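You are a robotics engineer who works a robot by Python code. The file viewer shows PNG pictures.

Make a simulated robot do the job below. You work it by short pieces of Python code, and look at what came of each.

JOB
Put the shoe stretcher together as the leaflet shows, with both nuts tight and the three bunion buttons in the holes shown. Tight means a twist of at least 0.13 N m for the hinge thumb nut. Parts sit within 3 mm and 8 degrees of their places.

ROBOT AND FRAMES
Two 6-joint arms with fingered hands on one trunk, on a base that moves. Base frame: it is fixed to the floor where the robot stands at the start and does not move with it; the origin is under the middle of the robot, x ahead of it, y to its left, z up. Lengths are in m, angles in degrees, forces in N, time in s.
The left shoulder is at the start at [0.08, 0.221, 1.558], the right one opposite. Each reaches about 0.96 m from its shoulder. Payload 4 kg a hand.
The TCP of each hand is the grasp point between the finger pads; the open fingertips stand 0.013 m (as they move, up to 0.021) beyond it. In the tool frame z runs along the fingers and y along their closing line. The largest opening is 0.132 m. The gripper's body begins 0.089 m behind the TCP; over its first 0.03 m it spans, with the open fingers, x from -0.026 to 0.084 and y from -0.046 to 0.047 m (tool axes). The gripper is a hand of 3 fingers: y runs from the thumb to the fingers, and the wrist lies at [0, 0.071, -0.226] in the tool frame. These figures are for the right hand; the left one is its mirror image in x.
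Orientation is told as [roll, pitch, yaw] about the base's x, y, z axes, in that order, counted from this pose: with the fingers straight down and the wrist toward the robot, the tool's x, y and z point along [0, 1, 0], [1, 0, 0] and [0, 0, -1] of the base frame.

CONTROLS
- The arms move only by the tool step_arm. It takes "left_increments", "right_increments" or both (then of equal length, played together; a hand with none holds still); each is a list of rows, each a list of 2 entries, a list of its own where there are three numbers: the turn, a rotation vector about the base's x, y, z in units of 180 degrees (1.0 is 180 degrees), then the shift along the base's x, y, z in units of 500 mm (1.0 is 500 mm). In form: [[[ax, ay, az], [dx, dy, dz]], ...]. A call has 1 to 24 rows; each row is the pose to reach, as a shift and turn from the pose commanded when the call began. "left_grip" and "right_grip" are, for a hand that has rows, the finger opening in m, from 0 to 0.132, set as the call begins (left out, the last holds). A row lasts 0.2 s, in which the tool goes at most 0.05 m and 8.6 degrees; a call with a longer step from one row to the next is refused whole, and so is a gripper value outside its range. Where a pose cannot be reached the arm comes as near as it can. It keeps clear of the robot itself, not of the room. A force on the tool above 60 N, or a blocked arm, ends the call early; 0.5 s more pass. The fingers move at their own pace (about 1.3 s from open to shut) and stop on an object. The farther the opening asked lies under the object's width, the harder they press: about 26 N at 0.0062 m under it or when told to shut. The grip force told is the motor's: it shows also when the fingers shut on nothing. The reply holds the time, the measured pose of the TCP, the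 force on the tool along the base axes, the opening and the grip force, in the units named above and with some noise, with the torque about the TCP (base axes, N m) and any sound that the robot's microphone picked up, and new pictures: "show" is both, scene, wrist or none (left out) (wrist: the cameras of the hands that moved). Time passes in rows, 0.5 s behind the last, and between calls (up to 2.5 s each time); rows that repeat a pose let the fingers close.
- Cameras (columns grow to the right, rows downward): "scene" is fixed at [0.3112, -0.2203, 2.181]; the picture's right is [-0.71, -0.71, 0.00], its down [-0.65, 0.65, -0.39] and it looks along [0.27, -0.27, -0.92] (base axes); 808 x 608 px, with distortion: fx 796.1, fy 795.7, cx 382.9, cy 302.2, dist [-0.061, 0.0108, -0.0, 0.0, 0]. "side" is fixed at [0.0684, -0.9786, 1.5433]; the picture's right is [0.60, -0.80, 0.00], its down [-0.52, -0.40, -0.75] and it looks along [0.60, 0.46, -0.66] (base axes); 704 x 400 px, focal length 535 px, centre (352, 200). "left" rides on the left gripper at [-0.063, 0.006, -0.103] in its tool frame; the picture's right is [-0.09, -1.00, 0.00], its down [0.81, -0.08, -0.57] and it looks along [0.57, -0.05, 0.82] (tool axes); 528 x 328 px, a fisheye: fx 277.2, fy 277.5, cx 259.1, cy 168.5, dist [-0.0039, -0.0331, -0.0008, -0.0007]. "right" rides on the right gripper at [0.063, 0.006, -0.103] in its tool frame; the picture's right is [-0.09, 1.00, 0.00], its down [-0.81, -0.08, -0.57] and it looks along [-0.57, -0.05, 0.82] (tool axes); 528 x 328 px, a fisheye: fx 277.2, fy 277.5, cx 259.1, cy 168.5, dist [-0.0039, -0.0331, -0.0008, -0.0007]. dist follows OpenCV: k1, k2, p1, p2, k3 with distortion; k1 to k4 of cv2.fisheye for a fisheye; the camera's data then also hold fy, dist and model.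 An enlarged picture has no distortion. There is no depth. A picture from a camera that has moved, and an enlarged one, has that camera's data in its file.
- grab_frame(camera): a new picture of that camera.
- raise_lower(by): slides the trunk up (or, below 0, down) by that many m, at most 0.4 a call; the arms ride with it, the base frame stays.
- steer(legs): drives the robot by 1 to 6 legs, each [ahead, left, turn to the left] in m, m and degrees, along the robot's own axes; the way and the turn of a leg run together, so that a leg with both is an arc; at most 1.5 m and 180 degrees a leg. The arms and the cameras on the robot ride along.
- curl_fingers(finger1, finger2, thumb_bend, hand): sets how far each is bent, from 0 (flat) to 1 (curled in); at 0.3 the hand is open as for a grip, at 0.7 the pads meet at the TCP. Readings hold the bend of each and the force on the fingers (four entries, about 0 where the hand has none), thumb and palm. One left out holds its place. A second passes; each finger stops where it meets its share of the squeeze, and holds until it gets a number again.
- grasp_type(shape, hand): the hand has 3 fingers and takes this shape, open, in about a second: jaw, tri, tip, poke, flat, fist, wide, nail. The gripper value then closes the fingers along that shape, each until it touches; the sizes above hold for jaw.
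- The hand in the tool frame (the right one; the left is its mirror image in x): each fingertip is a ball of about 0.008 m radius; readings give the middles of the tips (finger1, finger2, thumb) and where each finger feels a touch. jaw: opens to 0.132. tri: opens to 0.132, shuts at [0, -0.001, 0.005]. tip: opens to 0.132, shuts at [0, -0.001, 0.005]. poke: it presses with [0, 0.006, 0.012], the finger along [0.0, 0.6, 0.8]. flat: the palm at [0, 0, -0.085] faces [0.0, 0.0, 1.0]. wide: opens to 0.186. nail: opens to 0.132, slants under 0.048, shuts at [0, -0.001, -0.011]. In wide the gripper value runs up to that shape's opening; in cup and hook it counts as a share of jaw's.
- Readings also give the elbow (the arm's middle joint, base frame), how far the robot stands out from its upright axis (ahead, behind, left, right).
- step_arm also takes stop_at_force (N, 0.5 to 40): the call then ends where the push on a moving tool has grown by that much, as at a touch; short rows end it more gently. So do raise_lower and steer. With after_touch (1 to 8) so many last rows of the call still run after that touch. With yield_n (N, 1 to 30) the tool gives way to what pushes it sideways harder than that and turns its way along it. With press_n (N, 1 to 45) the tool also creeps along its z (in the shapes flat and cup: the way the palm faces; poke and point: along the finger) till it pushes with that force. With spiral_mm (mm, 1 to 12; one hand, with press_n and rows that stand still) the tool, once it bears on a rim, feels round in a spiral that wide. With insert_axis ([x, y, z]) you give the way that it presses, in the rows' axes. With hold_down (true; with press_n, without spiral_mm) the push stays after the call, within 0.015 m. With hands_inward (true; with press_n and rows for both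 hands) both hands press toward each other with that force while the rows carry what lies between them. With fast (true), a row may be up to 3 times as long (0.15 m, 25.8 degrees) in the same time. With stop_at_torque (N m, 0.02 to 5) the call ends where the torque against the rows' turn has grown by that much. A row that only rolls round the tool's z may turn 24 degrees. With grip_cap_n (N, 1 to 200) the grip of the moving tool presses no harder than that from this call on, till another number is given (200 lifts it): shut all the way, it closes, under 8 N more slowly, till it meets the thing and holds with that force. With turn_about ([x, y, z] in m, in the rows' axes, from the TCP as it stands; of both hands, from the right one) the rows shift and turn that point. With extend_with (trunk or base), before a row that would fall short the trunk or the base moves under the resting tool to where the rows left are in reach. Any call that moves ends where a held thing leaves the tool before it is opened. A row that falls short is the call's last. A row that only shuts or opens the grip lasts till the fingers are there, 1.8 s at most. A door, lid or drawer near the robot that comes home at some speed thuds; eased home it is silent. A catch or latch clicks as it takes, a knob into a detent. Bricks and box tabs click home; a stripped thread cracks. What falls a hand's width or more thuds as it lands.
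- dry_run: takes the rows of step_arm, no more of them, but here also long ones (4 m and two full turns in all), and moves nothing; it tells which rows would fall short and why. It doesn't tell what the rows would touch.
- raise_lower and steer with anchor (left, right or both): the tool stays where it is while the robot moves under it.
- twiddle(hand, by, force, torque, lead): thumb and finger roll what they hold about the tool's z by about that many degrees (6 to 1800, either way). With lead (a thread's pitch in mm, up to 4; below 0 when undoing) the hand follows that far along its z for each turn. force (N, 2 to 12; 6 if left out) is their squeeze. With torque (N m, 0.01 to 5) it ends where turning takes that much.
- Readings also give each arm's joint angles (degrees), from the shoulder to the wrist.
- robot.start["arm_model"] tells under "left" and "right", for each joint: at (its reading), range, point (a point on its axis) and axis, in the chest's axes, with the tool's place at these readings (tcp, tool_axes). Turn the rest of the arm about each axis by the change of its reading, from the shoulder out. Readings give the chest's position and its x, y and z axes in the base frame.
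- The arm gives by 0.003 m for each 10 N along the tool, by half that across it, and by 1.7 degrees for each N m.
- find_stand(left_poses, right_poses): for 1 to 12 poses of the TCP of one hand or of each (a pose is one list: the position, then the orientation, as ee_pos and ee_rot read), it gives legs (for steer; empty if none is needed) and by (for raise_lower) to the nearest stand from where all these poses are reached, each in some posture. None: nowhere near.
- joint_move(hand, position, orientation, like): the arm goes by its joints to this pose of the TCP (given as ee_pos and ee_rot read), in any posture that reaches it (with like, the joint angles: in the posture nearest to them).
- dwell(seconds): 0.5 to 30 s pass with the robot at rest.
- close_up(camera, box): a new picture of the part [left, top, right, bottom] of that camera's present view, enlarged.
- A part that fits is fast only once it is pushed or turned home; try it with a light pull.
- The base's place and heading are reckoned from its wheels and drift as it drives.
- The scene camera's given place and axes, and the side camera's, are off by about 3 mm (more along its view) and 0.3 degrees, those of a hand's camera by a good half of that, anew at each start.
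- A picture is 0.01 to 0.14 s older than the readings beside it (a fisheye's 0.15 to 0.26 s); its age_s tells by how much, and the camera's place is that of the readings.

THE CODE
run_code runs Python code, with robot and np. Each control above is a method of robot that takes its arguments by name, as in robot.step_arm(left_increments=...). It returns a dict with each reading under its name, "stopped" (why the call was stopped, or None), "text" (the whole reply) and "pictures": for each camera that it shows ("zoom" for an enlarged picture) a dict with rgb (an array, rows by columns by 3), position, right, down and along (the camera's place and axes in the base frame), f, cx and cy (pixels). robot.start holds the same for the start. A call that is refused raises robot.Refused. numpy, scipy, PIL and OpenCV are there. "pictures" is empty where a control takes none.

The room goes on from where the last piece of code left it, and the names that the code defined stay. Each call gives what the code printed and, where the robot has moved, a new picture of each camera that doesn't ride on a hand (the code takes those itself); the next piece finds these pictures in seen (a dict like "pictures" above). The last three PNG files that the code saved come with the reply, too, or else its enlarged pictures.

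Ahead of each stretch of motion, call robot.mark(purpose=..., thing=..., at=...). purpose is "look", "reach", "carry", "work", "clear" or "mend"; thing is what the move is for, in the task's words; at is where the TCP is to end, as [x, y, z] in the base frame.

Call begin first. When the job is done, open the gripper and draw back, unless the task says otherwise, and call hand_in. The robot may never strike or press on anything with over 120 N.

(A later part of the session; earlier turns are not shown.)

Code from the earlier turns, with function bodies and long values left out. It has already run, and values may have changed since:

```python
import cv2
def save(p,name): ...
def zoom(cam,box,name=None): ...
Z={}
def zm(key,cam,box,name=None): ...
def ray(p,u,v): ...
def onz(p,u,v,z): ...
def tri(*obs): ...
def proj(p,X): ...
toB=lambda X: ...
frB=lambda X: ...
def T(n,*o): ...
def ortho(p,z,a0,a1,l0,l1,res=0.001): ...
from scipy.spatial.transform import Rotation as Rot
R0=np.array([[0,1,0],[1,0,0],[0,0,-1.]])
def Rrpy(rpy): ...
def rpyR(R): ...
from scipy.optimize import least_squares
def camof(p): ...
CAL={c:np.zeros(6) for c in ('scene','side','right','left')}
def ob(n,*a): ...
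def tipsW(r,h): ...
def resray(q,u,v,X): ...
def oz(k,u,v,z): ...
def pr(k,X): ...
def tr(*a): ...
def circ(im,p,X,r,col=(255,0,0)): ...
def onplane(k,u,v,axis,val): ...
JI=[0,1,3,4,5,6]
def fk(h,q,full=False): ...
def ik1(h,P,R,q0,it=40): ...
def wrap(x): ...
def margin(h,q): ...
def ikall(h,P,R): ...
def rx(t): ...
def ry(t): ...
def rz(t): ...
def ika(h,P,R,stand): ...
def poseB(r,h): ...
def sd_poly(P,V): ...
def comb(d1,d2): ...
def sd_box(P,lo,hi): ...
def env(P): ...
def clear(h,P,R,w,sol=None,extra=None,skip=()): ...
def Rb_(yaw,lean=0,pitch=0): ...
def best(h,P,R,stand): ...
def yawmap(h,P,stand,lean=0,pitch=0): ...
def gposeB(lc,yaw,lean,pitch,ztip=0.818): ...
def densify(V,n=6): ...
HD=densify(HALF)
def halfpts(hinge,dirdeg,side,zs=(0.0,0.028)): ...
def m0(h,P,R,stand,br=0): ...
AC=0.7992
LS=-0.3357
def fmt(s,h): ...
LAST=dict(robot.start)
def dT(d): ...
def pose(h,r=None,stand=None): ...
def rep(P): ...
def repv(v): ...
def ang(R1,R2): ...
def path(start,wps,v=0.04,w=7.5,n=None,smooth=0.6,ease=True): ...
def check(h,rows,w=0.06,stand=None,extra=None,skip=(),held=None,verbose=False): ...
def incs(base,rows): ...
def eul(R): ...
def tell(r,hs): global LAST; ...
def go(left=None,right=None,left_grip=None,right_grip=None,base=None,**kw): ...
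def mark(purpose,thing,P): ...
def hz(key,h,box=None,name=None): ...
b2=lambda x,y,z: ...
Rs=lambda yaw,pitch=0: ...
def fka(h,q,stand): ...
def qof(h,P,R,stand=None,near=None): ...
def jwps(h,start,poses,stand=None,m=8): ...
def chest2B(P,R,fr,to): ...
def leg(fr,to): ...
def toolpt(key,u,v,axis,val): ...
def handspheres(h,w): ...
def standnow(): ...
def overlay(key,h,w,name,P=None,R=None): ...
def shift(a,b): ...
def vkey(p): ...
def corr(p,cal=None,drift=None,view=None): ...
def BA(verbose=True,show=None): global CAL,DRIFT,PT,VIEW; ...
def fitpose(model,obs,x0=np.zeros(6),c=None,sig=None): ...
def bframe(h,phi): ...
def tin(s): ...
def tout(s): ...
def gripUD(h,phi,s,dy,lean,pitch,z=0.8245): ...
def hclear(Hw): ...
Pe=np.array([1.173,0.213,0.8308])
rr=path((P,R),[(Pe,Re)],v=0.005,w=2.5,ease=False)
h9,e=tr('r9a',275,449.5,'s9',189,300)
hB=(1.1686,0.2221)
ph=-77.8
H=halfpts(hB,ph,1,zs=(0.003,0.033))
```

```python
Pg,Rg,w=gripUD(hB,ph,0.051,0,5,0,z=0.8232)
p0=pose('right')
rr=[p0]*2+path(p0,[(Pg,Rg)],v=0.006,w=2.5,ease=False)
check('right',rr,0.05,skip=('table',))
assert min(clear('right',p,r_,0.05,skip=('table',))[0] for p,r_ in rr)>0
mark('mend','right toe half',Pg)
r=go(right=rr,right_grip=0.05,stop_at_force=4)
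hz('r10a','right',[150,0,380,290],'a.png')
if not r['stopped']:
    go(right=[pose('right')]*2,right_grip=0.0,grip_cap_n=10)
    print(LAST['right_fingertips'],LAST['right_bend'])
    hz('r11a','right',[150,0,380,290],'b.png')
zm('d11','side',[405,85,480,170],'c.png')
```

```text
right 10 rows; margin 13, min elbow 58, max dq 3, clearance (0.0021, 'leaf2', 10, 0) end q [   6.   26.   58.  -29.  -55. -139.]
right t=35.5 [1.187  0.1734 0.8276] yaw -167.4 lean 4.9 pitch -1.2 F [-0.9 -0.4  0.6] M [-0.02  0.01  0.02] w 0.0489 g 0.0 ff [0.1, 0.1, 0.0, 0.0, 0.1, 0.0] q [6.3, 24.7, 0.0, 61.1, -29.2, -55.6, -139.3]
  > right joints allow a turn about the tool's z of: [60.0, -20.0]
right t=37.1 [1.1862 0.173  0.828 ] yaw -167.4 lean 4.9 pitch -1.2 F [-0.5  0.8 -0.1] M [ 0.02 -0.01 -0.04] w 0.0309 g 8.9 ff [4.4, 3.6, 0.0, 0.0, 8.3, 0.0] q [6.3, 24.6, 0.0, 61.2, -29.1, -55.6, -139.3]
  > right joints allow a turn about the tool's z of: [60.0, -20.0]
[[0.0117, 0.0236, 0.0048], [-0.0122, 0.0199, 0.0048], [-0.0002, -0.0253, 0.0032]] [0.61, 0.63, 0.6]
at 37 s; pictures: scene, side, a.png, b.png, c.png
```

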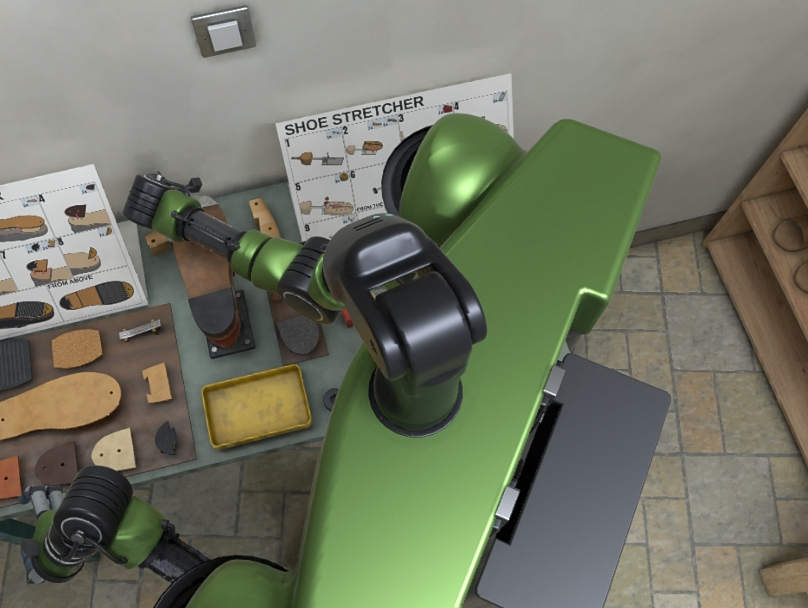

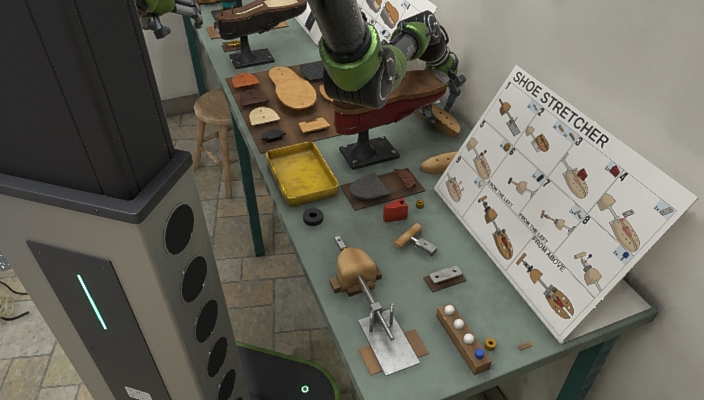

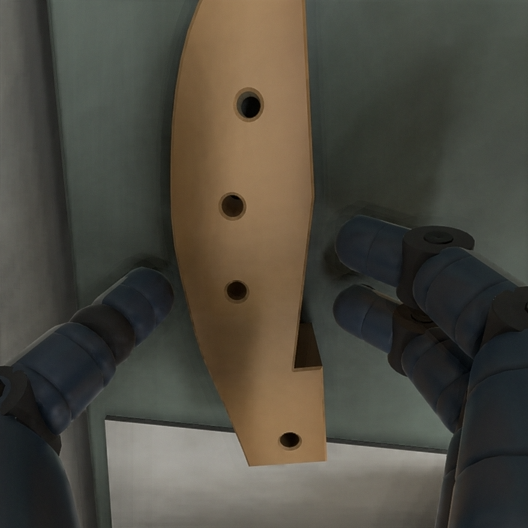

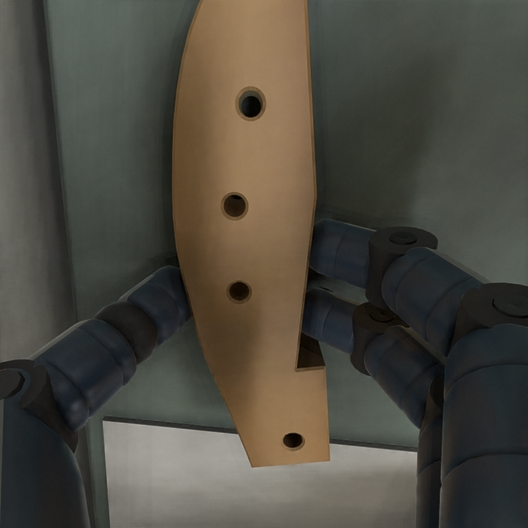

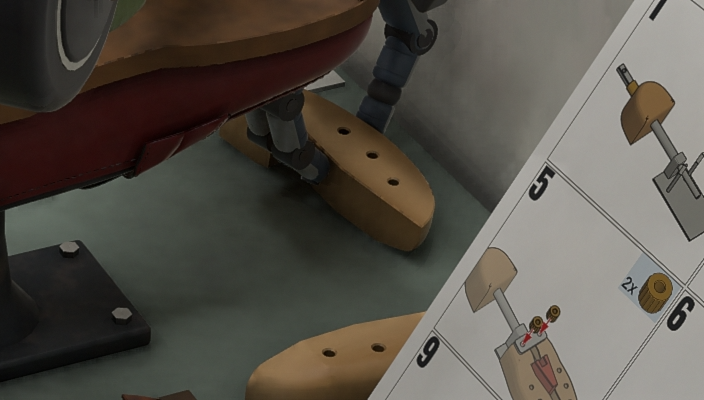

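```python
P,R=pose('right'); Ht=(H-P)@R
R1=rx(4)@ry(1.5)@R; P1=np.array([1.185,0.189,0.852]); print(eul(R1))
for dz in (0,0.02,0.05,0.08,0.11,0.14,0.17,0.2):
    Pz=P1+[0,-np.interp(dz,[0.08,0.13],[0,0.008]),dz]; print(dz,clear('right',Pz,R1,0.031,skip=('table',)),hclear(Pz+Ht@R1.T).round(4))
rr=path((P,R),[(P+[0,0.001,0.008],R),(P1,R1)],v=0.005,w=2,ease=False)
mark('carry','right toe half',P1)
go(right=rr,stop_at_force=5)
print(LAST['right_fingertips'],LAST['right_bend'])
hz('r12a','right',[150,0,380,290],'b.png')
```

```text
yaw -167.4 lean 0.9 pitch 0.3
0 (0.0098, 'leaf2', 10) 0.0017
0.02 (0.0062, 'shoe', 13) 0.0017
0.05 (0.0062, 'shoe', 13) 0.0017
0.08 (0.0074, 'shoe', 13) 0.0017
0.11 (0.0128, 'wall', 25) 0.0065
0.14 (0.0128, 'wall', 25) 0.0097
0.17 (0.0128, 'wall', 25) 0.0097
0.2 (0.0128, 'wall', 25) 0.0099
right t=38.9 [1.1833 0.1882 0.852 ] yaw -167.4 lean 1.0 pitch 0.2 F [-0.5  0.5  0.1] M [ 0.02 -0.03  0.  ] w 0.0304 g 10.0 ff [4.7, 4.4, 0.0, 0.0, 9.2, 0.1] q [6.6, 24.3, 0.0, 66.1, -24.2, -57.9, -141.2]
  > right joints allow a turn about the tool's z of: [80.0, -20.0]
[[0.0117, 0.0236, 0.0048], [-0.0122, 0.0199, 0.0048], [-0.0002, -0.0253, 0.0032]] [0.61, 0.63, 0.6]
at 39 s; pictures: scene, side, b.png
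```

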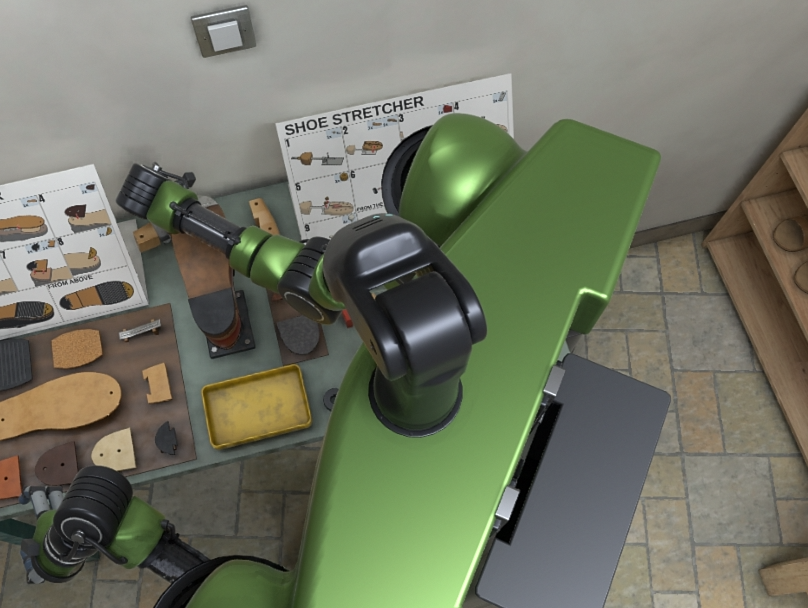

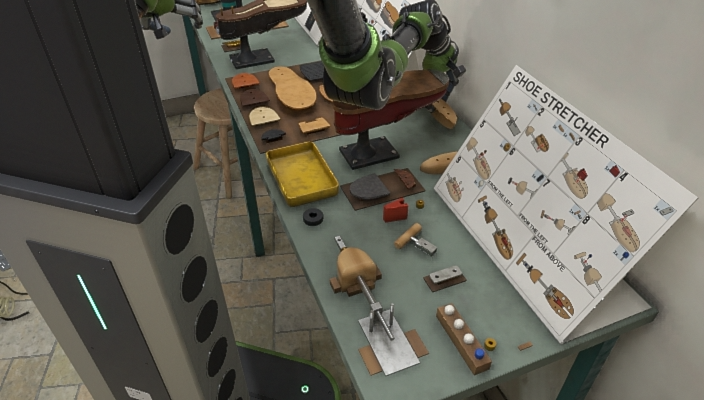

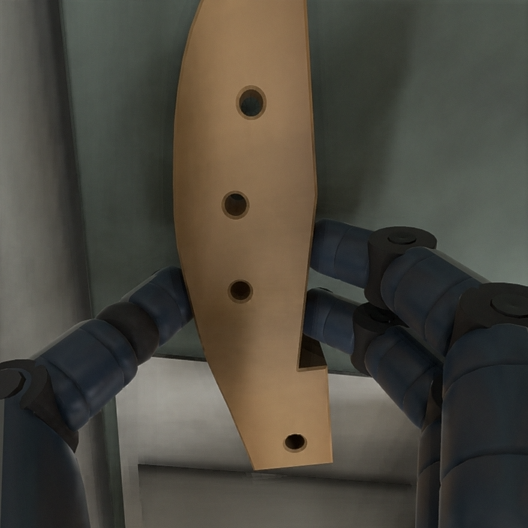

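```python
RApick=rz(3.8)@ry(-8)@rx(-5)@rz(-90)@R0; RApl=rz(86.2)@RApick; print(eul(RApick),eul(RApl))
tasks={'Apick':((1.139,0.003,0.818),RApick),'Aup':((1.10,0.003,0.93),RApick),'Apl':((AC+0.0255,LS-0.056,0.82),RApl),'Aplup':((AC+0.0255,LS-0.056,0.885),RApl),
 'Bpl':((AC-0.025,LS-0.082,0.82),Rb_(180)),'Bplup':((AC-0.025,LS-0.082,0.89),Rb_(180)),'Wpick':((0.94,-0.103,0.838),Rb_(-90)),'Wpl':((AC,-0.385,0.84),Rb_(0,0,0)),'Wplup':((AC,-0.385,0.88),Rb_(0,0,0))}
out=[]
for a0 in (0.36,0.40,0.43):
  for l0 in (-0.10,-0.14,-0.18,-0.22):
    for hd in (-20,-10,0):
      for z in (1.38,1.41,1.44):
        ss={k:m0('left',*v,(a0,l0,hd,z)) for k,v in tasks.items()}
        if any(s is None for s in ss.values()): continue
        ms={k:min(margin('left',s[0]),(s[0][2]-15)/2) for k,s in ss.items()}
        out.append((round(min(ms.values()),1),a0,l0,hd,z,{k:int(v) for k,v in ms.items()}))
out.sort(key=lambda x:-x[0])
for o in out[:14]: print(o)
```

```text
yaw -86.9 lean 4.5 pitch -8.3 yaw -0.7 lean -8.0 pitch -5.0
(1.9, 0.4, -0.1, -20, 1.44, {'Apick': 13, 'Aup': 10, 'Apl': 4, 'Aplup': 3, 'Bpl': 23, 'Bplup': 29, 'Wpick': 1, 'Wpl': 8, 'Wplup': 2})
(0.8, 0.43, -0.14, -10, 1.44, {'Apick': 13, 'Aup': 11, 'Apl': 9, 'Aplup': 1, 'Bpl': 25, 'Bplup': 29, 'Wpick': 2, 'Wpl': 6, 'Wplup': 0})
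(-0.3, 0.43, -0.1, -20, 1.44, {'Apick': 19, 'Aup': 7, 'Apl': 10, 'Aplup': 2, 'Bpl': 24, 'Bplup': 27, 'Wpick': 0, 'Wpl': 8, 'Wplup': 2})
(-2.1, 0.4, -0.1, -20, 1.41, {'Apick': 17, 'Aup': 6, 'Apl': 10, 'Aplup': -1, 'Bpl': 26, 'Bplup': 26, 'Wpick': -2, 'Wpl': 4, 'Wplup': -1})
(-2.1, 0.4, -0.14, -20, 1.44, {'Apick': 15, 'Aup': 12, 'Apl': 9, 'Aplup': -2, 'Bpl': 28, 'Bplup': 28, 'Wpick': 3, 'Wpl': 4, 'Wplup': -1})
(-2.7, 0.43, -0.14, -20, 1.44, {'Apick': 21, 'Aup': 10, 'Apl': 8, 'Aplup': -2, 'Bpl': 29, 'Bplup': 25, 'Wpick': 1, 'Wpl': 4, 'Wplup': -1})
(-3.0, 0.4, -0.14, -10, 1.41, {'Apick': 10, 'Aup': 10, 'Apl': 10, 'Aplup': -2, 'Bpl': 27, 'Bplup': 28, 'Wpick': 1, 'Wpl': 2, 'Wplup': -3})
(-3.3, 0.4, -0.18, -10, 1.44, {'Apick': 5, 'Aup': 16, 'Apl': 9, 'Aplup': -2, 'Bpl': 29, 'Bplup': 30, 'Wpick': 6, 'Wpl': 2, 'Wplup': -3})
(-3.6, 0.43, -0.14, -10, 1.41, {'Apick': 17, 'Aup': 7, 'Apl': 7, 'Aplup': -3, 'Bpl': 28, 'Bplup': 25, 'Wpick': -1, 'Wpl': 2, 'Wplup': -3})
(-3.9, 0.4, -0.1, -10, 1.38, {'Apick': 12, 'Aup': 5, 'Apl': 1, 'Aplup': 0, 'Bpl': 24, 'Bplup': 26, 'Wpick': -3, 'Wpl': 3, 'Wplup': -2})
(-3.9, 0.43, -0.18, -10, 1.44, {'Apick': 15, 'Aup': 13, 'Apl': 7, 'Aplup': -3, 'Bpl': 30, 'Bplup': 28, 'Wpick': 4, 'Wpl': 2, 'Wplup': -3})
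(-4.4, 0.43, -0.1, -20, 1.41, {'Apick': 22, 'Aup': 4, 'Apl': 8, 'Aplup': -2, 'Bpl': 27, 'Bplup': 23, 'Wpick': -4, 'Wpl': 3, 'Wplup': -1})
(-4.8, 0.43, -0.14, 0, 1.38, {'Apick': 12, 'Aup': 7, 'Apl': 8, 'Aplup': -3, 'Bpl': 27, 'Bplup': 25, 'Wpick': -2, 'Wpl': 0, 'Wplup': -4})
(-4.9, 0.36, -0.1, -20, 1.38, {'Apick': 12, 'Aup': 7, 'Apl': 8, 'Aplup': -3, 'Bpl': 27, 'Bplup': 25, 'Wpick': -2, 'Wpl': 0, 'Wplup': -4})
at 39 s; pictures: none, as the robot has not moved
```

```python
def mount(h):
    Ps=[];Rs_=[];seen_=set()
    for k,p in Z.items():
        if p.get('cam')==h and 'r' in p and vkey(p) not in seen_:
            seen_.add(vkey(p)); corr(p); P,R=np.array(p['r'][h+'_ee_pos']),Rrpy(p['r'][h+'_ee_rot']); Ps.append((p['position']-P)@R); Rs_.append(R.T@p['_R'])
    return np.median(Ps,0),Rot.from_matrix(Rs_).mean().as_matrix(),len(Ps)
print(mount('right'))
MNT={'right':mount('right')[:2]}
Mx=np.diag([-1.,1,1]); MNT['left']=(Mx@MNT['right'][0],Mx@MNT['right'][1]@Mx)
def toolcam(key):
    p=dict(Z[key]); h=p['cam']; o,R=MNT[h]; c=CAL[h]; R2=R@cv2.Rodrigues(np.array(c[3:],float))[0]
    p['position']=o+R@c[:3]; p['right'],p['down'],p['along']=R2.T; return p
def pnp(cams_obs,T0,sig=None):
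    "cams_obs: list of (camera dict, model point, u, v); returns (origin,R) in the cameras' frame"
    def f(x):
        R=Rot.from_rotvec(x[3:]).as_matrix()@T0[1]; r=[resray(p,u,v,T0[0]+x[:3]+R@np.array(X))*1000 for p,X,u,v in cams_obs]
        if sig is not None: r.append(x/np.array(sig)*0.15)
        return np.concatenate(r)
    s=least_squares(f,np.zeros(6),x_scale=[.001]*3+[.01]*3)
    C=np.linalg.pinv(s.jac.T@s.jac)*0.15**2; sd=np.sqrt(np.diag(C))
    print('pnp rms %.2f mm, sd'%np.sqrt(np.mean(s.fun**2)),(sd[:3]*1000).round(1),np.degrees(sd[3:]).round(1))
    return T0[0]+s.x[:3],Rot.from_rotvec(s.x[3:]).as_matrix()@T0[1]
# half model: x=s, z=up, y=left  (B: outer side is -y ; A: outer side is +y)
def HM(side):
    m=dict(hb=(0,0,0),b1=(56.9,11,0),b2=(80.5,8.8,0),b3=(103.7,1.7,0),cib=(-10.8,-12.6,0),cob=(-10.8,14.8,0),nb=(28.9,-12.6,0),nib=(28.6,-3.4,0),
           ht=(0,0,35.7),t1=(56.9,11,28.8),t2=(80.5,8.8,28.6),t3=(103.7,1.7,28.0),cit=(-10.8,-12.6,35.2),nt=(28.9,-12.6,32.4),nit=(28.6,-3.4,32.0))
    return {k:np.array([v[0],side*v[1],v[2]])/1000 for k,v in m.items()}
MB=HM(-1);MA=HM(1)
c=toolcam('r12a')
o=[(c,MB[n],u,v) for n,u,v in [('hb',294.5,443),('b1',240.5,290),('b2',235.5,204),('b3',251.5,102),('cib',333,463),('cob',254,470),('nb',328,370),('nib',298,371.5)]]
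TB_r=pnp(o,(np.array([-0.05,0.01,-0.008]),np.eye(3))); print(TB_r[0],np.degrees(Rot.from_matrix(TB_r[1]).as_rotvec()))
print((np.array(LAST['right_fingertips'])-TB_r[0])@TB_r[1])
```

```text
(array([ 0.0636,  0.0065, -0.1029]), array([[-0.0931, -0.8144, -0.5728],
       [ 0.9957, -0.0765, -0.0531],
       [-0.0005, -0.5753,  0.818 ]]), 13)
pnp rms 0.27 mm, sd [0.1 0.1 0.2] [0.5 0.3 0.1]
[-0.0505  0.0103 -0.0153] [-1.0567 -9.413  -1.7976]
[[ 0.0642  0.0151  0.01  ]
 [ 0.0407  0.0106  0.0138]
 [ 0.0537 -0.0342  0.0093]]
at 39 s; pictures: none, as the robot has not moved
```

```python
GL=(np.array([0.084,-0.0058,0.0165]),np.diag([1.,-1,-1]))   # left TCP in B's frame
def comp(A,B_): return A[0]+A[1]@B_[0],A[1]@B_[1]
def inv(A): return -A[1].T@A[0],A[1].T
RL_=comp(TB_r,GL)  # left TCP in right tool frame
st1=standnow(); ST2=(0.38,-0.30,12,1.40)
qR0=np.array([LAST['right_joint angles'][i] for i in JI]);qL0=np.array([LAST['left_joint angles'][i] for i in JI])
RApick=rz(3.8)@rz(90)@R0
qRA=m0('right',(1.132,0.004,0.95),RApick,st1)[0]; print('A hover',qRA.round(),fmt(m0('right',(1.132,0.004,0.816),RApick,st1),'right'))
qLB=m0('left',(AC-0.035,LS-0.083,0.89),Rb_(172),ST2)[0]; print('B place',qLB.round(),fmt(m0('left',(AC-0.035,LS-0.083,0.818),Rb_(172),ST2),'left'))
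print('A place',fmt(m0('right',(AC+0.035,LS-0.064,0.818),Rb_(188),ST2),'right'),'W',fmt(m0('right',(0.94,-0.103,0.838),Rb_(90),ST2),'right'),fmt(m0('right',(AC,-0.385,0.84),Rb_(180),ST2),'right'))
rng=np.random.default_rng(0); out=[]
wq=np.array([1.5,1.5,1.2,1,1,0.8])
for Rm in Rot.random(6000,random_state=1).as_matrix():
    for Hp in ((0.80,0.13,0.99),(0.80,0.2,1.02)):
        Pr_=np.array(Hp); Pl_,Rl_=comp((Pr_,Rm),RL_)
        a=m0('right',Pr_,Rm,st1); b=m0('left',Pl_,Rl_,st1)
        if a is None or b is None: continue
        if min(margin('right',a[0]),margin('left',b[0]))<8: continue
        if min(a[2][2],b[2][2])<0.93: continue
        cost=np.abs((a[0]-qR0)*wq).max()+np.abs((a[0]-qRA)*wq).max()+np.abs((b[0]-qL0)*wq).max()+np.abs((b[0]-qLB)*wq).max()
        out.append((round(cost),Hp,Rm,a[0].round(),b[0].round()))
out.sort(key=lambda x:x[0]); print(len(out),qR0,qL0)
for o in out[:12]: print(o[0],o[1],'x',o[2][:,0].round(2),'y',o[2][:,1].round(2),'z',o[2][:,2].round(2),o[3],o[4])
```

```text
A hover [  16.   17.   93.  -42. -125.  -79.]   7[  16   16   72  -35 -108  -64]
B place [ -62.   11.   98.  -26.  -79. -139.]  38[ -62   10   88  -28  -68 -134]
A place   4[  -7  -16  115   -8  -59 -168] W    none     20[ -15  -20  121  -18  -66 -151]
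320 [   6.6   24.3   66.1  -24.2  -57.9 -141.2] [  -9.    -9.1  134.7  -40.  -102.5  -58.5]
475 (0.8, 0.13, 0.99) x [-0.25 -0.64 -0.72] y [-0.28 -0.67  0.69] z [-0.93  0.38 -0.01] [  14.   -9.  101.   63.  -90. -142.] [  -9.  -12.   88.  107. -104.   29.]
478 (0.8, 0.2, 1.02) x [ 0.08 -0.76 -0.65] y [-0.21 -0.65  0.73] z [-0.97  0.08 -0.21] [   0.    8.   95.   52.  -99. -137.] [ -6. -13.  86. 121. -97.  19.]
480 (0.8, 0.2, 1.02) x [ 0.06 -0.52 -0.85] y [ 0.03 -0.85  0.52] z [-1.   -0.06 -0.04] [   1.   12.   81.   69.  -98. -156.] [ -7. -20. 101. 105. -83.  16.]
481 (0.8, 0.2, 1.02) x [-0.3  -0.88 -0.36] y [-0.23 -0.3   0.93] z [-0.93  0.36 -0.11] [   2.    2.  101.   48. -100. -111.] [  -3.   -7.   81.  126. -105.   51.]
482 (0.8, 0.2, 1.02) x [ 0.04 -0.6  -0.8 ] y [ 0.12 -0.79  0.6 ] z [-0.99 -0.12  0.04] [   0.   15.   75.   69. -102. -153.] [ -9. -23. 105. 106. -75.  23.]
482 (0.8, 0.13, 0.99) x [-0.14 -0.67 -0.73] y [-0.01 -0.74  0.67] z [-0.99  0.1   0.1 ] [  10.    1.   86.   68. -101. -149.] [-15. -23. 101. 106. -80.  27.]
483 (0.8, 0.2, 1.02) x [ 0.16 -0.67 -0.73] y [-0.1  -0.74  0.66] z [-0.98 -0.03 -0.18] [  -0.   11.   90.   57. -100. -146.] [ -8. -17.  91. 118. -88.  12.]
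483 (0.8, 0.2, 1.02) x [ 0.07 -0.6  -0.79] y [ 0.08 -0.79  0.61] z [-0.99 -0.11 -0.01] [   0.   14.   78.   67. -101. -152.] [ -9. -22. 102. 109. -77.  20.]
483 (0.8, 0.2, 1.02) x [ 0.02 -0.79 -0.61] y [-0.09 -0.61  0.79] z [-1.    0.04 -0.08] [   1.   10.   88.   56. -102. -136.] [ -6. -17.  93. 119. -89.  28.]
483 (0.8, 0.2, 1.02) x [ 0.08 -0.76 -0.65] y [-0.09 -0.65  0.75] z [-0.99  0.   -0.12] [   0.   11.   89.   56. -102. -139.] [ -7. -17.  92. 119. -88.  22.]
483 (0.8, 0.13, 0.99) x [-0.21 -0.56 -0.8 ] y [-0.13 -0.8   0.59] z [-0.97  0.23  0.09] [  13.   -4.   91.   72.  -94. -152.] [-11. -18.  99. 100. -93.  27.]
483 (0.8, 0.13, 0.99) x [-0.21 -0.65 -0.73] y [-0.12 -0.72  0.68] z [-0.97  0.23  0.08] [  12.   -3.   92.   68.  -96. -146.] [-11. -18.  97. 105. -92.  30.]
at 39 s; pictures: none, as the robot has not moved
```

```python
from scipy.optimize import minimize
def hcost(x,R_init):
    Pr_=x[:3]*0.1; Rm=Rot.from_rotvec(x[3:]).as_matrix()@R_init; Pl_,Rl_=comp((Pr_,Rm),RL_)
    a=m0('right',Pr_,Rm,st1); b=m0('left',Pl_,Rl_,st1)
    if a is None or b is None: return 1e4
    n=lambda d:np.linalg.norm(d*wq,4)
    c=n(a[0]-qR0)+n(a[0]-qRA)+n(b[0]-qL0)+n(b[0]-qLB)
    c+=20*max(0,18-margin('right',a[0]))+20*max(0,18-margin('left',b[0]))+5000*max(0,0.97-min(a[2][2],b[2][2]))
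    c+=3000*np.linalg.norm(np.maximum(np.abs(Pr_-[0.80,0.13,0.99])-[0.02,0.04,0.02],0))+30*abs(Rm[2,1])
    return c
cand=[]
for o in out[:3]+out[20:200:40]:
    s=minimize(hcost,np.r_[np.array(o[1])*10,0,0,0],args=(o[2],),method='Nelder-Mead',options=dict(maxiter=1200,initial_simplex=np.r_[np.array(o[1])*10,0,0,0]+np.vstack([np.zeros(6),0.2*np.eye(6)])))
    Pr_=s.x[:3]*0.1; Rm=Rot.from_rotvec(s.x[3:]).as_matrix()@o[2]; Pl_,Rl_=comp((Pr_,Rm),RL_)
    a=m0('right',Pr_,Rm,st1); b=m0('left',Pl_,Rl_,st1); cand.append((s.fun,Pr_,Rm))
    print(round(s.fun),Pr_,'x',Rm[:,0].round(2),'y',Rm[:,1].round(2),'z',Rm[:,2].round(2),a[0].round(),b[0].round(),a[2].round(2),b[2].round(2),clear('right',Pr_,Rm,0.05,a),clear('left',Pl_,Rl_,0.06,b))
```

```text
521 [0.8039 0.1235 1.01  ] x [-0.07 -0.49 -0.87] y [-0.27 -0.83  0.49] z [-0.96  0.27 -0.07] [  14.   -7.  103.   68.  -92. -154.] [-12. -16.  95. 103. -97.  15.] [1.   0.   1.06] [0.59 0.25 0.97] (0.0054, 'shoe', 3) (0.0867, 'shoe', 22)
520 [0.8001 0.154  1.01  ] x [-0.04 -0.49 -0.87] y [-0.21 -0.85  0.49] z [-0.98  0.2  -0.07] [   9.   -2.   98.   68.  -91. -154.] [ -8. -16.  95. 103. -97.  15.] [1.01 0.05 1.06] [0.58 0.26 0.97] (-0.0168, 'shoe', 7) (0.1033, 'shoe', 16)
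520 [0.797  0.1553 1.0095] x [-0.03 -0.49 -0.87] y [-0.2  -0.85  0.49] z [-0.98  0.19 -0.07] [   8.   -2.   97.   68.  -91. -154.] [ -7. -16.  95. 102. -97.  15.] [1.   0.05 1.06] [0.58 0.26 0.97] (-0.0152, 'shoe', 7) (0.1069, 'shoe', 16)
523 [0.8184 0.1685 1.01  ] x [-0.   -0.53 -0.85] y [-0.12 -0.84  0.53] z [-0.99  0.1  -0.06] [   8.    5.   90.   67.  -96. -154.] [-10. -16.  95. 105. -89.  16.] [1.03 0.09 1.06] [0.59 0.25 0.97] (-0.0323, 'shoe', 7) (0.0876, 'shoe', 28)
575 [0.78 0.17 1.01] x [0.67 0.25 0.7 ] y [ 0.68  0.19 -0.71] z [-0.31  0.95 -0.05] [  6. -20.  98. 114. -97.  30.] [  -2.    4.   87.   72.  -86. -136.] [ 0.9  -0.03  0.97] [0.66 0.38 1.04] (0.0489, 'shoe', 13) (0.0918, 'shoe', 28)
571 [0.8016 0.17   0.9883] x [0.52 0.19 0.83] y [ 0.83  0.13 -0.55] z [-0.21  0.97 -0.1 ] [  9. -20.  98. 105. -97.  20.] [  -5.   10.   71.   82.  -85. -154.] [ 0.91 -0.04  0.97] [0.69 0.39 0.99] (0.0249, 'shoe', 13) (0.0669, 'shoe', 28)
565 [0.82   0.1694 1.01  ] x [0.51 0.03 0.86] y [ 0.85  0.09 -0.52] z [-0.09  1.    0.02] [  9. -21.  99. 110. -94.  13.] [  -8.   15.   72.   78.  -88. -154.] [ 0.9  -0.05  0.97] [0.74 0.4  1.04] (0.0171, 'shoe', 13) (0.0594, 'shoe', 28)
598 [0.8066 0.1048 1.01  ] x [0.89 0.45 0.04] y [ 0.09 -0.1  -0.99] z [-0.44  0.89 -0.13] [ 23. -24. 101. 122. -97.  76.] [-12.   0.  92.  59. -92. -92.] [ 0.91 -0.1   0.97] [0.69 0.32 1.04] (0.0508, 'shoe', 7) (0.0526, 'shoe', 28)
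at 39 s; pictures: none, as the robot has not moved
```

```python
def hcost2(x,R_init):
    c=hcost(x,R_init)
    if c>=1e4: return c
    Pr_=x[:3]*0.1; Rm=Rot.from_rotvec(x[3:]).as_matrix()@R_init; Pl_,Rl_=comp((Pr_,Rm),RL_)
    cl=min(clear('right',Pr_,Rm,0.05)[0],clear('left',Pl_,Rl_,0.06)[0])
    return c+5000*max(0,0.04-cl)+3000*max(0,Pr_[1]-0.14)
s=minimize(hcost2,np.r_[7.9,1.4,10.0,0,0,0],args=(cand[5][2],),method='Nelder-Mead',options=dict(maxiter=500,initial_simplex=np.r_[7.9,1.4,10.0,0,0,0]+np.vstack([np.zeros(6),0.15*np.eye(6)])))
HR=(s.x[:3]*0.1,Rot.from_rotvec(s.x[3:]).as_matrix()@cand[5][2]); HL=comp(HR,RL_)
a=m0('right',*HR,st1); b=m0('left',*HL,st1); print(s.fun,HR[0],HR[1].T.round(2),a[0].round(),b[0].round(),a[1].round(2),a[2].round(2),b[1].round(2),b[2].round(2))
P,R=pose('right')
lift=path((P,R),[(P+[0.002,0.001,0.08],R),(P+[0.002,-0.007,0.125],R),(P+[0.002,-0.007,0.19],R)],v=0.016,ease=False)
check('right',lift,0.031,skip=('table',))
def halfmodel(side): 
    return np.vstack([np.c_[HD[:,0],side*HD[:,1],np.full(len(HD),z)] for z in (0,0.03)])
Ht=TB_r[0]+halfmodel(-1)@TB_r[1].T
print([min(env(p+Ht@r_.T)['shoe'].min(),env(p+Ht@r_.T)['wall'].min()).round(3) for p,r_ in lift],[(p+Ht@r_.T)[:,1].max().round(3) for p,r_ in lift])
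W1=(np.array([1.10,0.165,1.075]),rz(-8)@R)
rR=path(lift[-1],[W1]+jwps('right',W1,[HR]),v=0.035,w=7,smooth=1.0)
LAST0=dict(LAST); check('right',rR,0.031,verbose=True)
print([min(v.min() for v in env(p+Ht@r_.T).values()).round(3) for p,r_ in rR])
HLpre=(HL[0]-0.07*HL[1][:,2],HL[1])
rL=path(pose('left'),jwps('left',pose('left'),[HLpre]),n=len(rR)); check('left',rL,0.06,verbose=True)
```

```text
0.1319 1.0091] [[ 0.48  0.02  0.88]
 [ 0.87  0.07 -0.48]
 [-0.07  1.    0.02]] [ 13. -28. 103. 108. -97.   9.] [ -10.    9.   81.   79.  -88. -154.] [ 0.62 -0.29  1.09] [ 0.87 -0.09  0.97] [0.46 0.14 1.08] [0.72 0.36 1.04]
right 12 rows; margin 18, min elbow 67, max dq 3, clearance (0.0054, 'shoe', 13, 0) end q [   7.   29.   90.  -20.  -85. -154.]
[np.float64(0.051), np.float64(0.05), np.float64(0.041), np.float64(0.029), np.float64(0.022), np.float64(0.021), np.float64(0.02), np.float64(0.019), np.float64(0.019), np.float64(0.02), np.float64(0.029), np.float64(0.041)] [np.float64(0.253), np.float64(0.253), np.float64(0.253), np.float64(0.253), np.float64(0.253), np.float64(0.251), np.float64(0.248), np.float64(0.246), np.float64(0.246), np.float64(0.246), np.float64(0.246), np.float64(0.246)]
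0 [1.1685 0.178  1.0485] [   6.   28.   94.  -22.  -88. -152.] 20 (0.0291, 'wall', 25) [ 0.88 -0.05  1.13]
1 [1.1404 0.1723 1.0595] [   4.   25.  100.  -24.  -92. -150.] 22 (0.0572, 'wall', 25) [ 0.87 -0.06  1.12]
2 [1.1231 0.1676 1.0667] [   2.   23.  104.  -27.  -94. -148.] 21 (0.0756, 'wall', 25) [ 0.85 -0.06  1.11]
3 [1.1248 0.1644 1.0672] [   1.   21.  106.  -30.  -91. -148.] 24 (0.0775, 'wall', 25) [ 0.84 -0.07  1.11]
4 [1.1405 0.1626 1.0629] [   1.   19.  107.  -32.  -84. -149.] 23 (0.0673, 'wall', 25) [ 0.84 -0.08  1.1 ]
5 [1.1595 0.1615 1.0583] [   2.   17.  107.  -33.  -76. -150.] 22 (0.0549, 'wall', 25) [ 0.83 -0.09  1.09]
6 [1.1761 0.1608 1.0558] [   2.   15.  107.  -35.  -68. -151.] 21 (0.0454, 'wall', 25) [ 0.82 -0.1   1.09]
7 [1.19   0.1605 1.0552] [   3.   12.  107.  -37.  -60. -152.] 20 (0.0367, 'wall', 26) [ 0.81 -0.11  1.08]
8 [1.2008 0.161  1.0557] [   3.   10.  107.  -39.  -52. -153.] 19 (0.0286, 'wall', 28) [ 0.8  -0.12  1.08]
9 [1.2078 0.1624 1.0574] [   4.    8.  106.  -40.  -44. -154.] 18 (0.0233, 'wall', 28) [ 0.79 -0.13  1.08]
10 [1.2114 0.1646 1.0598] [   4.    6.  106.  -42.  -36. -155.] 17 (0.0215, 'wall', 28) [ 0.79 -0.14  1.07]
11 [1.2119 0.1676 1.0624] [   5.    4.  106.  -44.  -28. -156.] 16 (0.0231, 'wall', 28) [ 0.78 -0.15  1.07]
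12 [1.2081 0.1714 1.0648] [   5.    2.  106.  -46.  -20. -157.] 15 (0.0292, 'wall', 28) [ 0.77 -0.16  1.07]
13 [1.2007 0.1759 1.0669] [   6.   -0.  106.  -47.  -12. -158.] 14 (0.0391, 'wall', 28) [ 0.76 -0.17  1.07]
14 [1.1902 0.1807 1.0685] [   6.   -2.  106.  -49.   -4. -159.] 13 (0.0522, 'wall', 28) [ 0.75 -0.18  1.07]
15 [1.1756 0.1855 1.0689] [   7.   -4.  105.  -51.    4. -160.] 12 (0.0505, 'leaf2', 28) [ 0.74 -0.19  1.07]
16 [1.1574 0.1903 1.0682] [   7.   -6.  105.  -53.   12. -161.] 11 (0.0517, 'shoe', 19) [ 0.73 -0.2   1.07]
17 [1.1363 0.1946 1.0666] [   8.   -8.  105.  -54.   19. -161.] 11 (0.0478, 'shoe', 19) [ 0.72 -0.21  1.07]
18 [1.1118 0.1977 1.0638] [   8.  -10.  105.  -56.   27. -162.] 10 (0.0431, 'shoe', 19) [ 0.71 -0.22  1.07]
19 [1.084  0.1995 1.0596] [   9.  -12.  105.  -58.   35. -163.] 9 (0.0378, 'shoe', 19) [ 0.7  -0.23  1.07]
20 [1.0543 0.2    1.0546] [  10.  -14.  105.  -60.   43. -164.] 8 (0.0322, 'shoe', 19) [ 0.69 -0.24  1.07]
21 [1.0233 0.1984 1.0491] [  10.  -16.  104.  -61.   51. -165.] 7 (0.0264, 'shoe', 19) [ 0.68 -0.24  1.07]
22 [0.9912 0.1944 1.043 ] [  11.  -18.  104.  -63.   58. -166.] 6 (0.0203, 'shoe', 19) [ 0.67 -0.25  1.07]
23 [0.9585 0.1887 1.0367] [  11.  -20.  104.  -64.   65. -167.] 5 (0.0142, 'shoe', 19) [ 0.66 -0.26  1.08]
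24 [0.9261 0.1813 1.0306] [  12.  -22.  104.  -66.   72. -168.] 4 (0.0084, 'shoe', 19) [ 0.65 -0.26  1.08]
25 [0.8943 0.1713 1.025 ] [  12.  -23.  104.  -67.   78. -168.] 4 (0.003, 'shoe', 19) [ 0.65 -0.27  1.08]
26 [0.863  0.1593 1.0199] [  13.  -25.  104.  -69.   85. -169.] 3 (0.0006, 'shoe', 19) [ 0.64 -0.27  1.09]
27 [0.8319 0.1466 1.0148] [  13.  -26.  104.  -70.   91. -170.] 2 (0.0234, 'shoe', 19) [ 0.63 -0.28  1.09]
28 [0.8086 0.137  1.0111] [  13.  -27.  103.  -71.   95. -171.] 1 (0.0382, 'shoe', 13) [ 0.62 -0.28  1.09]
29 [0.7962 0.1319 1.0091] [  13.  -28.  103.  -72.   97. -171.] 1 (0.0477, 'shoe', 13) [ 0.62 -0.29  1.09]
right 30 rows; margin 1, min elbow 94, max dq 8, clearance (0.0006, 'shoe', 19, 26) end q [  13.  -28.  103.  -72.   97. -171.]
[np.float64(0.024), np.float64(0.05), np.float64(0.057), np.float64(0.057), np.float64(0.052), np.float64(0.041), np.float64(0.033), np.float64(0.029), np.float64(0.013), np.float64(0.001), np.float64(-0.007), np.float64(-0.012), np.float64(-0.013), np.float64(-0.009), np.float64(-0.003), np.float64(0.008), np.float64(0.023), np.float64(0.042), np.float64(0.053), np.float64(0.047), np.float64(0.043), np.float64(0.038), np.float64(0.032), np.float64(0.025), np.float64(0.018), np.float64(0.022), np.float64(0.039), np.float64(0.059), np.float64(0.076), np.float64(0.084)]
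0 [0.6441 0.4111 1.0438] [  -9.   -8.  133.  -38. -102.  -60.] 13 (0.24, 'table', 22) [0.38 0.07 1.07]
1 [0.6568 0.4018 1.0299] [  -9.   -8.  131.  -34. -102.  -63.] 13 (0.2245, 'table', 28) [0.38 0.07 1.07]
2 [0.6694 0.3924 1.0161] [  -8.   -7.  129.  -31. -102.  -66.] 13 (0.2058, 'table', 28) [0.38 0.07 1.07]
3 [0.6818 0.3828 1.0028] [  -8.   -6.  127.  -27. -102.  -69.] 13 (0.1877, 'table', 28) [0.39 0.08 1.07]
4 [0.6931 0.3724 0.9912] [  -8.   -5.  125.  -23. -101.  -73.] 14 (0.1717, 'table', 28) [0.39 0.08 1.07]
5 [0.7033 0.361  0.9814] [  -8.   -5.  123.  -20. -101.  -76.] 14 (0.158, 'table', 28) [0.4  0.08 1.07]
6 [0.7131 0.3493 0.9722] [  -8.   -4.  121.  -16. -101.  -79.] 14 (0.1454, 'table', 28) [0.4  0.09 1.07]
7 [0.7225 0.3375 0.9636] [  -7.   -3.  119.  -12. -100.  -82.] 15 (0.134, 'table', 28) [0.4  0.09 1.07]
8 [0.731  0.3256 0.9569] [  -7.   -2.  117.   -8. -100.  -85.] 15 (0.1252, 'table', 28) [0.41 0.1  1.07]
9 [0.7384 0.3136 0.952 ] [  -7.   -1.  115.   -4. -100.  -89.] 15 (0.1188, 'table', 28) [0.41 0.1  1.07]
10 [0.7455 0.3016 0.9478] [  -7.   -1.  113.   -0. -100.  -92.] 15 (0.1131, 'table', 28) [0.41 0.1  1.07]
11 [0.7522 0.2898 0.9444] [ -7.   0. 111.   4. -99. -95.] 16 (0.1083, 'table', 28) [0.42 0.11 1.07]
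12 [0.7579 0.2787 0.9429] [ -6.   1. 108.   8. -99. -99.] 16 (0.1054, 'table', 28) [0.42 0.11 1.07]
13 [0.7629 0.268  0.9428] [  -6.    2.  106.   12.  -99. -102.] 16 (0.1041, 'table', 28) [0.43 0.11 1.07]
14 [0.7676 0.2576 0.9433] [  -6.    3.  104.   16.  -98. -106.] 17 (0.1034, 'table', 28) [0.43 0.12 1.07]
15 [0.7719 0.248  0.9447] [  -6.    4.  102.   20.  -98. -109.] 17 (0.1039, 'table', 28) [0.43 0.12 1.07]
16 [0.7754 0.2396 0.9476] [  -6.    5.   99.   24.  -98. -113.] 17 (0.1062, 'table', 28) [0.44 0.13 1.07]
17 [0.7786 0.232  0.9514] [  -5.    5.   97.   28.  -97. -116.] 18 (0.1095, 'table', 28) [0.44 0.13 1.07]
18 [0.7815 0.2249 0.9556] [  -5.    6.   95.   33.  -97. -120.] 18 (0.1133, 'table', 26) [0.44 0.14 1.07]
19 [0.7841 0.2192 0.9607] [  -5.    7.   92.   37.  -97. -124.] 18 (0.1173, 'table', 26) [0.45 0.14 1.08]
20 [0.7863 0.2148 0.9666] [  -5.    8.   90.   41.  -96. -128.] 19 (0.1225, 'table', 26) [0.45 0.14 1.08]
21 [0.7884 0.211  0.9728] [  -5.    9.   87.   46.  -96. -131.] 19 (0.1162, 'shoe', 28) [0.46 0.15 1.08]
22 [0.7904 0.2083 0.9794] [  -4.   10.   85.   50.  -96. -135.] 19 (0.1097, 'shoe', 28) [0.46 0.15 1.08]
23 [0.7922 0.2073 0.9865] [  -4.   11.   83.   55.  -95. -139.] 20 (0.1043, 'shoe', 28) [0.46 0.16 1.08]
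24 [0.794  0.207  0.9938] [  -4.   12.   80.   59.  -95. -143.] 20 (0.0995, 'shoe', 28) [0.47 0.16 1.08]
25 [0.7959 0.2076 1.0011] [  -4.   13.   78.   64.  -95. -147.] 20 (0.0955, 'shoe', 28) [0.47 0.17 1.09]
26 [0.7979 0.2097 1.0086] [  -3.   14.   75.   69.  -94. -151.] 21 (0.0933, 'shoe', 28) [0.47 0.17 1.09]
27 [0.7999 0.2125 1.0162] [  -3.   15.   73.   73.  -94. -155.] 17 (0.093, 'shoe', 28) [0.48 0.18 1.09]
28 [0.8014 0.2148 1.0219] [  -3.   16.   70.   77.  -94. -158.] 14 (0.0939, 'shoe', 28) [0.48 0.18 1.09]
29 [0.8022 0.216  1.0249] [  -3.   16.   69.   79.  -94. -159.] 13 (0.0948, 'shoe', 28) [0.48 0.18 1.09]
left 30 rows; margin 13, min elbow 69, max dq 5, clearance (0.093, 'shoe', 28, 27) end q [  -3.   16.   69.   79.  -94. -159.]
at 39 s; pictures: none, as the robot has not moved
```

```python
def qof(h,P,R,stand=None,near=None):
    return ika(h,np.array(P,float),R,stand or standnow())[0][0]
def heldclear(rows,Ht,skip=()): 
    c=[min((float(v.min()),k) for k,v in env(p+Ht@r_.T).items() if k not in skip) for p,r_ in rows]; i=int(np.argmin([x[0] for x in c])); return round(c[i][0],4),c[i][1],i
W1=(np.array([1.09,0.16,1.085]),rz(-14)@R)
HRu=(HR[0]+[-0.01,-0.01,0.04],HR[1])
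w=jwps('right',W1,[HRu]); w=[(p+[0,0,0.045*np.sin(np.pi*(i+1)/len(w))],r_) for i,(p,r_) in enumerate(w)]
rR=path(lift[-1],[W1]+w[:-1]+[HR],v=0.035,w=7,smooth=1.0)
check('right',rR,0.031,verbose=True); print(heldclear(rR,Ht))
```

```text
0 [1.1684 0.1775 1.0496] [   6.   28.   94.  -22.  -88. -151.] 21 (0.0291, 'wall', 25) [ 0.88 -0.05  1.13]
1 [1.1378 0.171  1.0629] [   4.   26.  100.  -26.  -94. -148.] 21 (0.059, 'wall', 25) [ 0.87 -0.05  1.12]
2 [1.1089 0.1668 1.0725] [   2.   24.  105.  -28.  -99. -144.] 16 (0.086, 'shoe', 16) [ 0.85 -0.06  1.12]
3 [1.084  0.1678 1.0736] [   0.   23.  108.  -28. -103. -140.] 12 (0.0855, 'shoe', 28) [ 0.85 -0.06  1.11]
4 [1.0633 0.1742 1.0661] [   0.   21.  109.  -24. -105. -134.] 10 (0.0765, 'shoe', 28) [ 0.84 -0.07  1.11]
5 [1.0443 0.1827 1.0556] [   1.   19.  110.  -19. -106. -128.] 9 (0.0653, 'shoe', 28) [ 0.84 -0.08  1.1 ]
6 [1.0257 0.1904 1.0467] [   1.   18.  110.  -14. -106. -122.] 9 (0.0576, 'shoe', 28) [ 0.83 -0.08  1.1 ]
7 [1.0072 0.1969 1.0408] [   2.   16.  111.   -9. -107. -117.] 8 (0.0545, 'shoe', 28) [ 0.82 -0.09  1.09]
8 [0.9887 0.2024 1.0367] [   2.   14.  112.   -3. -107. -111.] 8 (0.0543, 'shoe', 27) [ 0.82 -0.1   1.09]
9 [0.9709 0.2071 1.0339] [   3.   12.  112.    2. -108. -105.] 7 (0.0518, 'shoe', 26) [ 0.81 -0.11  1.08]
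10 [0.9542 0.2107 1.0332] [   4.   11.  113.    7. -108.  -99.] 7 (0.05, 'shoe', 26) [ 0.81 -0.12  1.08]
11 [0.9386 0.2132 1.0339] [   4.    9.  113.   11. -108.  -93.] 7 (0.0448, 'shoe', 25) [ 0.8  -0.13  1.08]
12 [0.9236 0.2152 1.0354] [   5.    7.  114.   16. -108.  -87.] 7 (0.0401, 'shoe', 25) [ 0.79 -0.14  1.07]
13 [0.9098 0.2165 1.0374] [   5.    5.  114.   21. -108.  -82.] 7 (0.0362, 'shoe', 25) [ 0.78 -0.15  1.07]
14 [0.8977 0.2167 1.0401] [   5.    3.  115.   26. -108.  -76.] 7 (0.0334, 'shoe', 25) [ 0.77 -0.16  1.07]
15 [0.8868 0.2163 1.0433] [   6.    1.  115.   30. -107.  -70.] 8 (0.0313, 'shoe', 25) [ 0.77 -0.16  1.07]
16 [0.8765 0.2155 1.0466] [   6.   -0.  116.   35. -107.  -65.] 8 (0.03, 'shoe', 25) [ 0.76 -0.17  1.07]
17 [0.8672 0.2141 1.0497] [   7.   -2.  116.   39. -106.  -60.] 9 (0.0325, 'shoe', 25) [ 0.75 -0.18  1.07]
18 [0.8594 0.2119 1.0525] [   7.   -4.  116.   44. -106.  -54.] 9 (0.0393, 'shoe', 25) [ 0.74 -0.19  1.07]
19 [0.8526 0.2091 1.055 ] [   8.   -6.  117.   48. -105.  -49.] 10 (0.0471, 'shoe', 24) [ 0.73 -0.2   1.07]
20 [0.8463 0.206  1.0574] [   8.   -8.  117.   52. -104.  -45.] 11 (0.047, 'shoe', 3) [ 0.72 -0.21  1.07]
21 [0.8404 0.2026 1.0594] [   8.  -10.  117.   56. -103.  -40.] 12 (0.0492, 'shoe', 3) [ 0.71 -0.22  1.07]
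22 [0.8355 0.1984 1.0606] [   9.  -12.  117.   60. -103.  -35.] 12 (0.0504, 'shoe', 10) [ 0.7  -0.22  1.07]
23 [0.8311 0.1938 1.0611] [   9.  -13.  117.   64. -102.  -31.] 13 (0.0456, 'shoe', 10) [ 0.7  -0.23  1.07]
24 [0.827  0.1889 1.0615] [  10.  -15.  117.   68. -101.  -26.] 14 (0.0443, 'shoe', 10) [ 0.69 -0.24  1.07]
25 [0.823  0.1838 1.0615] [  10.  -17.  117.   72. -100.  -22.] 15 (0.0469, 'shoe', 10) [ 0.68 -0.25  1.07]
26 [0.8191 0.1782 1.0609] [ 10. -19. 116.  76. -99. -18.] 16 (0.0524, 'shoe', 10) [ 0.67 -0.25  1.08]
27 [0.8154 0.1721 1.0598] [ 11. -21. 116.  80. -99. -14.] 16 (0.0601, 'shoe', 10) [ 0.66 -0.26  1.08]
28 [0.8117 0.1658 1.0583] [ 11. -22. 116.  84. -98. -10.] 17 (0.0694, 'shoe', 10) [ 0.65 -0.27  1.08]
29 [0.8082 0.1596 1.0558] [ 12. -24. 115.  88. -98.  -6.] 17 (0.0674, 'shoe', 19) [ 0.64 -0.27  1.08]
30 [0.8052 0.1537 1.0508] [ 12. -25. 114.  92. -97.  -3.] 18 (0.0604, 'shoe', 19) [ 0.64 -0.28  1.09]
31 [0.8027 0.1483 1.0424] [ 12. -26. 112.  96. -97.   0.] 18 (0.0528, 'shoe', 19) [ 0.63 -0.28  1.09]
32 [0.8006 0.143  1.0322] [ 13. -27. 109. 100. -97.   3.] 18 (0.0478, 'shoe', 19) [ 0.63 -0.28  1.09]
33 [0.7985 0.1378 1.0215] [ 13. -27. 106. 104. -97.   6.] 18 (0.0479, 'shoe', 19) [ 0.62 -0.28  1.09]
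34 [0.797  0.1339 1.0134] [ 13. -28. 104. 106. -97.   8.] 18 (0.0482, 'shoe', 13) [ 0.62 -0.29  1.09]
35 [0.7962 0.1319 1.0091] [ 13. -28. 103. 108. -97.   9.] 18 (0.0477, 'shoe', 13) [ 0.62 -0.29  1.09]
right 36 rows; margin 7, min elbow 94, max dq 6, clearance (0.0291, 'wall', 25, 0) end q [ 13. -28. 103. 108. -97.   9.]
(0.0143, 'shoe', 8)
at 39 s; pictures: none, as the robot has not moved
```

```python
mark('carry','right toe half',lift[-1][0])
r=go(right=lift,stop_at_force=5)
hz('r13a','right',[150,0,380,290],'b.png')
def dry(left=None,right=None):
    a={}
    n=max(len(x) for x in (left,right) if x is not None); idx=np.unique(np.linspace(0,n-1,min(n,24)).round().astype(int))
    for h,x in (('left',left),('right',right)):
        if x is not None: x=list(x)+[x[-1]]*(n-len(x)); a[h+'_increments']=incs(pose(h),[x[i] for i in idx])
    t=robot.dry_run(**a)['text']; t='\n'.join(l for l in t.split('\n') if 'fingertips at' not in l); print(t); return t.startswith('every row')
w=jwps('right',W1,[HRu]); w=[(p+[0,0,0.055*np.sin(np.pi*(i+1)/len(w))],r_) for i,(p,r_) in enumerate(w)]
rR=path(pose('right'),[W1]+w[:-1]+[HR],v=0.04,w=7.8,smooth=1.0)
HLpre=(HL[0]-0.05*HL[1][:,2],HL[1])
HLfar=(HL[0]-0.20*HL[1][:,2],HL[1])
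rL=path(pose('left'),jwps('left',pose('left'),[HLfar]),n=len(rR))
check('right',rR,0.031);check('left',rL,0.06);print(heldclear(rR,Ht))
def armgap(rL,rR,wl=0.06,wr=0.03,HtR=None):
    out=[]
    for (pl,Rl),(pr_,Rr) in zip(rL,rR):
        A=handspheres('left',wl);Bq=handspheres('right',wr); XA=pl+A[:,:3]@Rl.T; XB=pr_+Bq[:,:3]@Rr.T; rb=Bq[:,3]
        if HtR is not None: XB=np.vstack([XB,pr_+HtR@Rr.T]); rb=np.r_[rb,np.zeros(len(HtR))]
        out.append((np.linalg.norm(XA[:,None]-XB[None],axis=2)-A[:,3][:,None]-rb[None]).min())
    return np.round(out,3)
print(armgap(rL,rR,HtR=Ht)); dry(rL,rR)
```

```text
right t=47.2 [1.1865 0.1831 1.0426] yaw -167.4 lean 1.0 pitch 0.2 F [-0.1 -0.5 -1.1] M [0.03 0.01 0.  ] w 0.0294 g 10.0 ff [4.7, 4.2, 0.0, 0.0, 9.0, 0.0] q [7.1, 28.7, 0.0, 91.4, -20.1, -85.2, -153.5]
  > right joints allow a turn about the tool's z of: [60.0, -20.0]
right 33 rows; margin 6, min elbow 94, max dq 7, clearance (0.0299, 'wall', 25, 0) end q [ 13. -28. 103. 108. -97.   9.]
left 33 rows; margin -8, min elbow 26, max dq 4, clearance (0.0668, 'table', 28, 16) end q [   7.   40.   26.   74.  -99. -180.]
(0.0206, 'shoe', 7)
[0.405 0.372 0.347 0.334 0.33  0.308 0.284 0.259 0.232 0.207 0.183 0.164 0.15  0.141 0.133 0.128 0.124 0.122 0.121 0.119 0.117 0.113 0.111 0.111
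 0.113 0.118 0.126 0.135 0.144 0.154 0.163 0.171 0.174]
left hand would fall short: row 23, 24 (row 23: joint 6 at its end (1 is at the shoulder); short by 0.007 m and 4.0 degrees; another posture of the arm reaches the last pose; with extend_with the robot looks for a place from which the rows are in reach)
right hand would fall short: row 21 (row 21: joint 5 at its end (1 is at the shoulder); short by 0.019 m and 323.0 degrees; another posture of the arm reaches the last pose; with extend_with the robot looks for a place from which the rows are in reach)
at 47 s; pictures: scene, side, b.png
```

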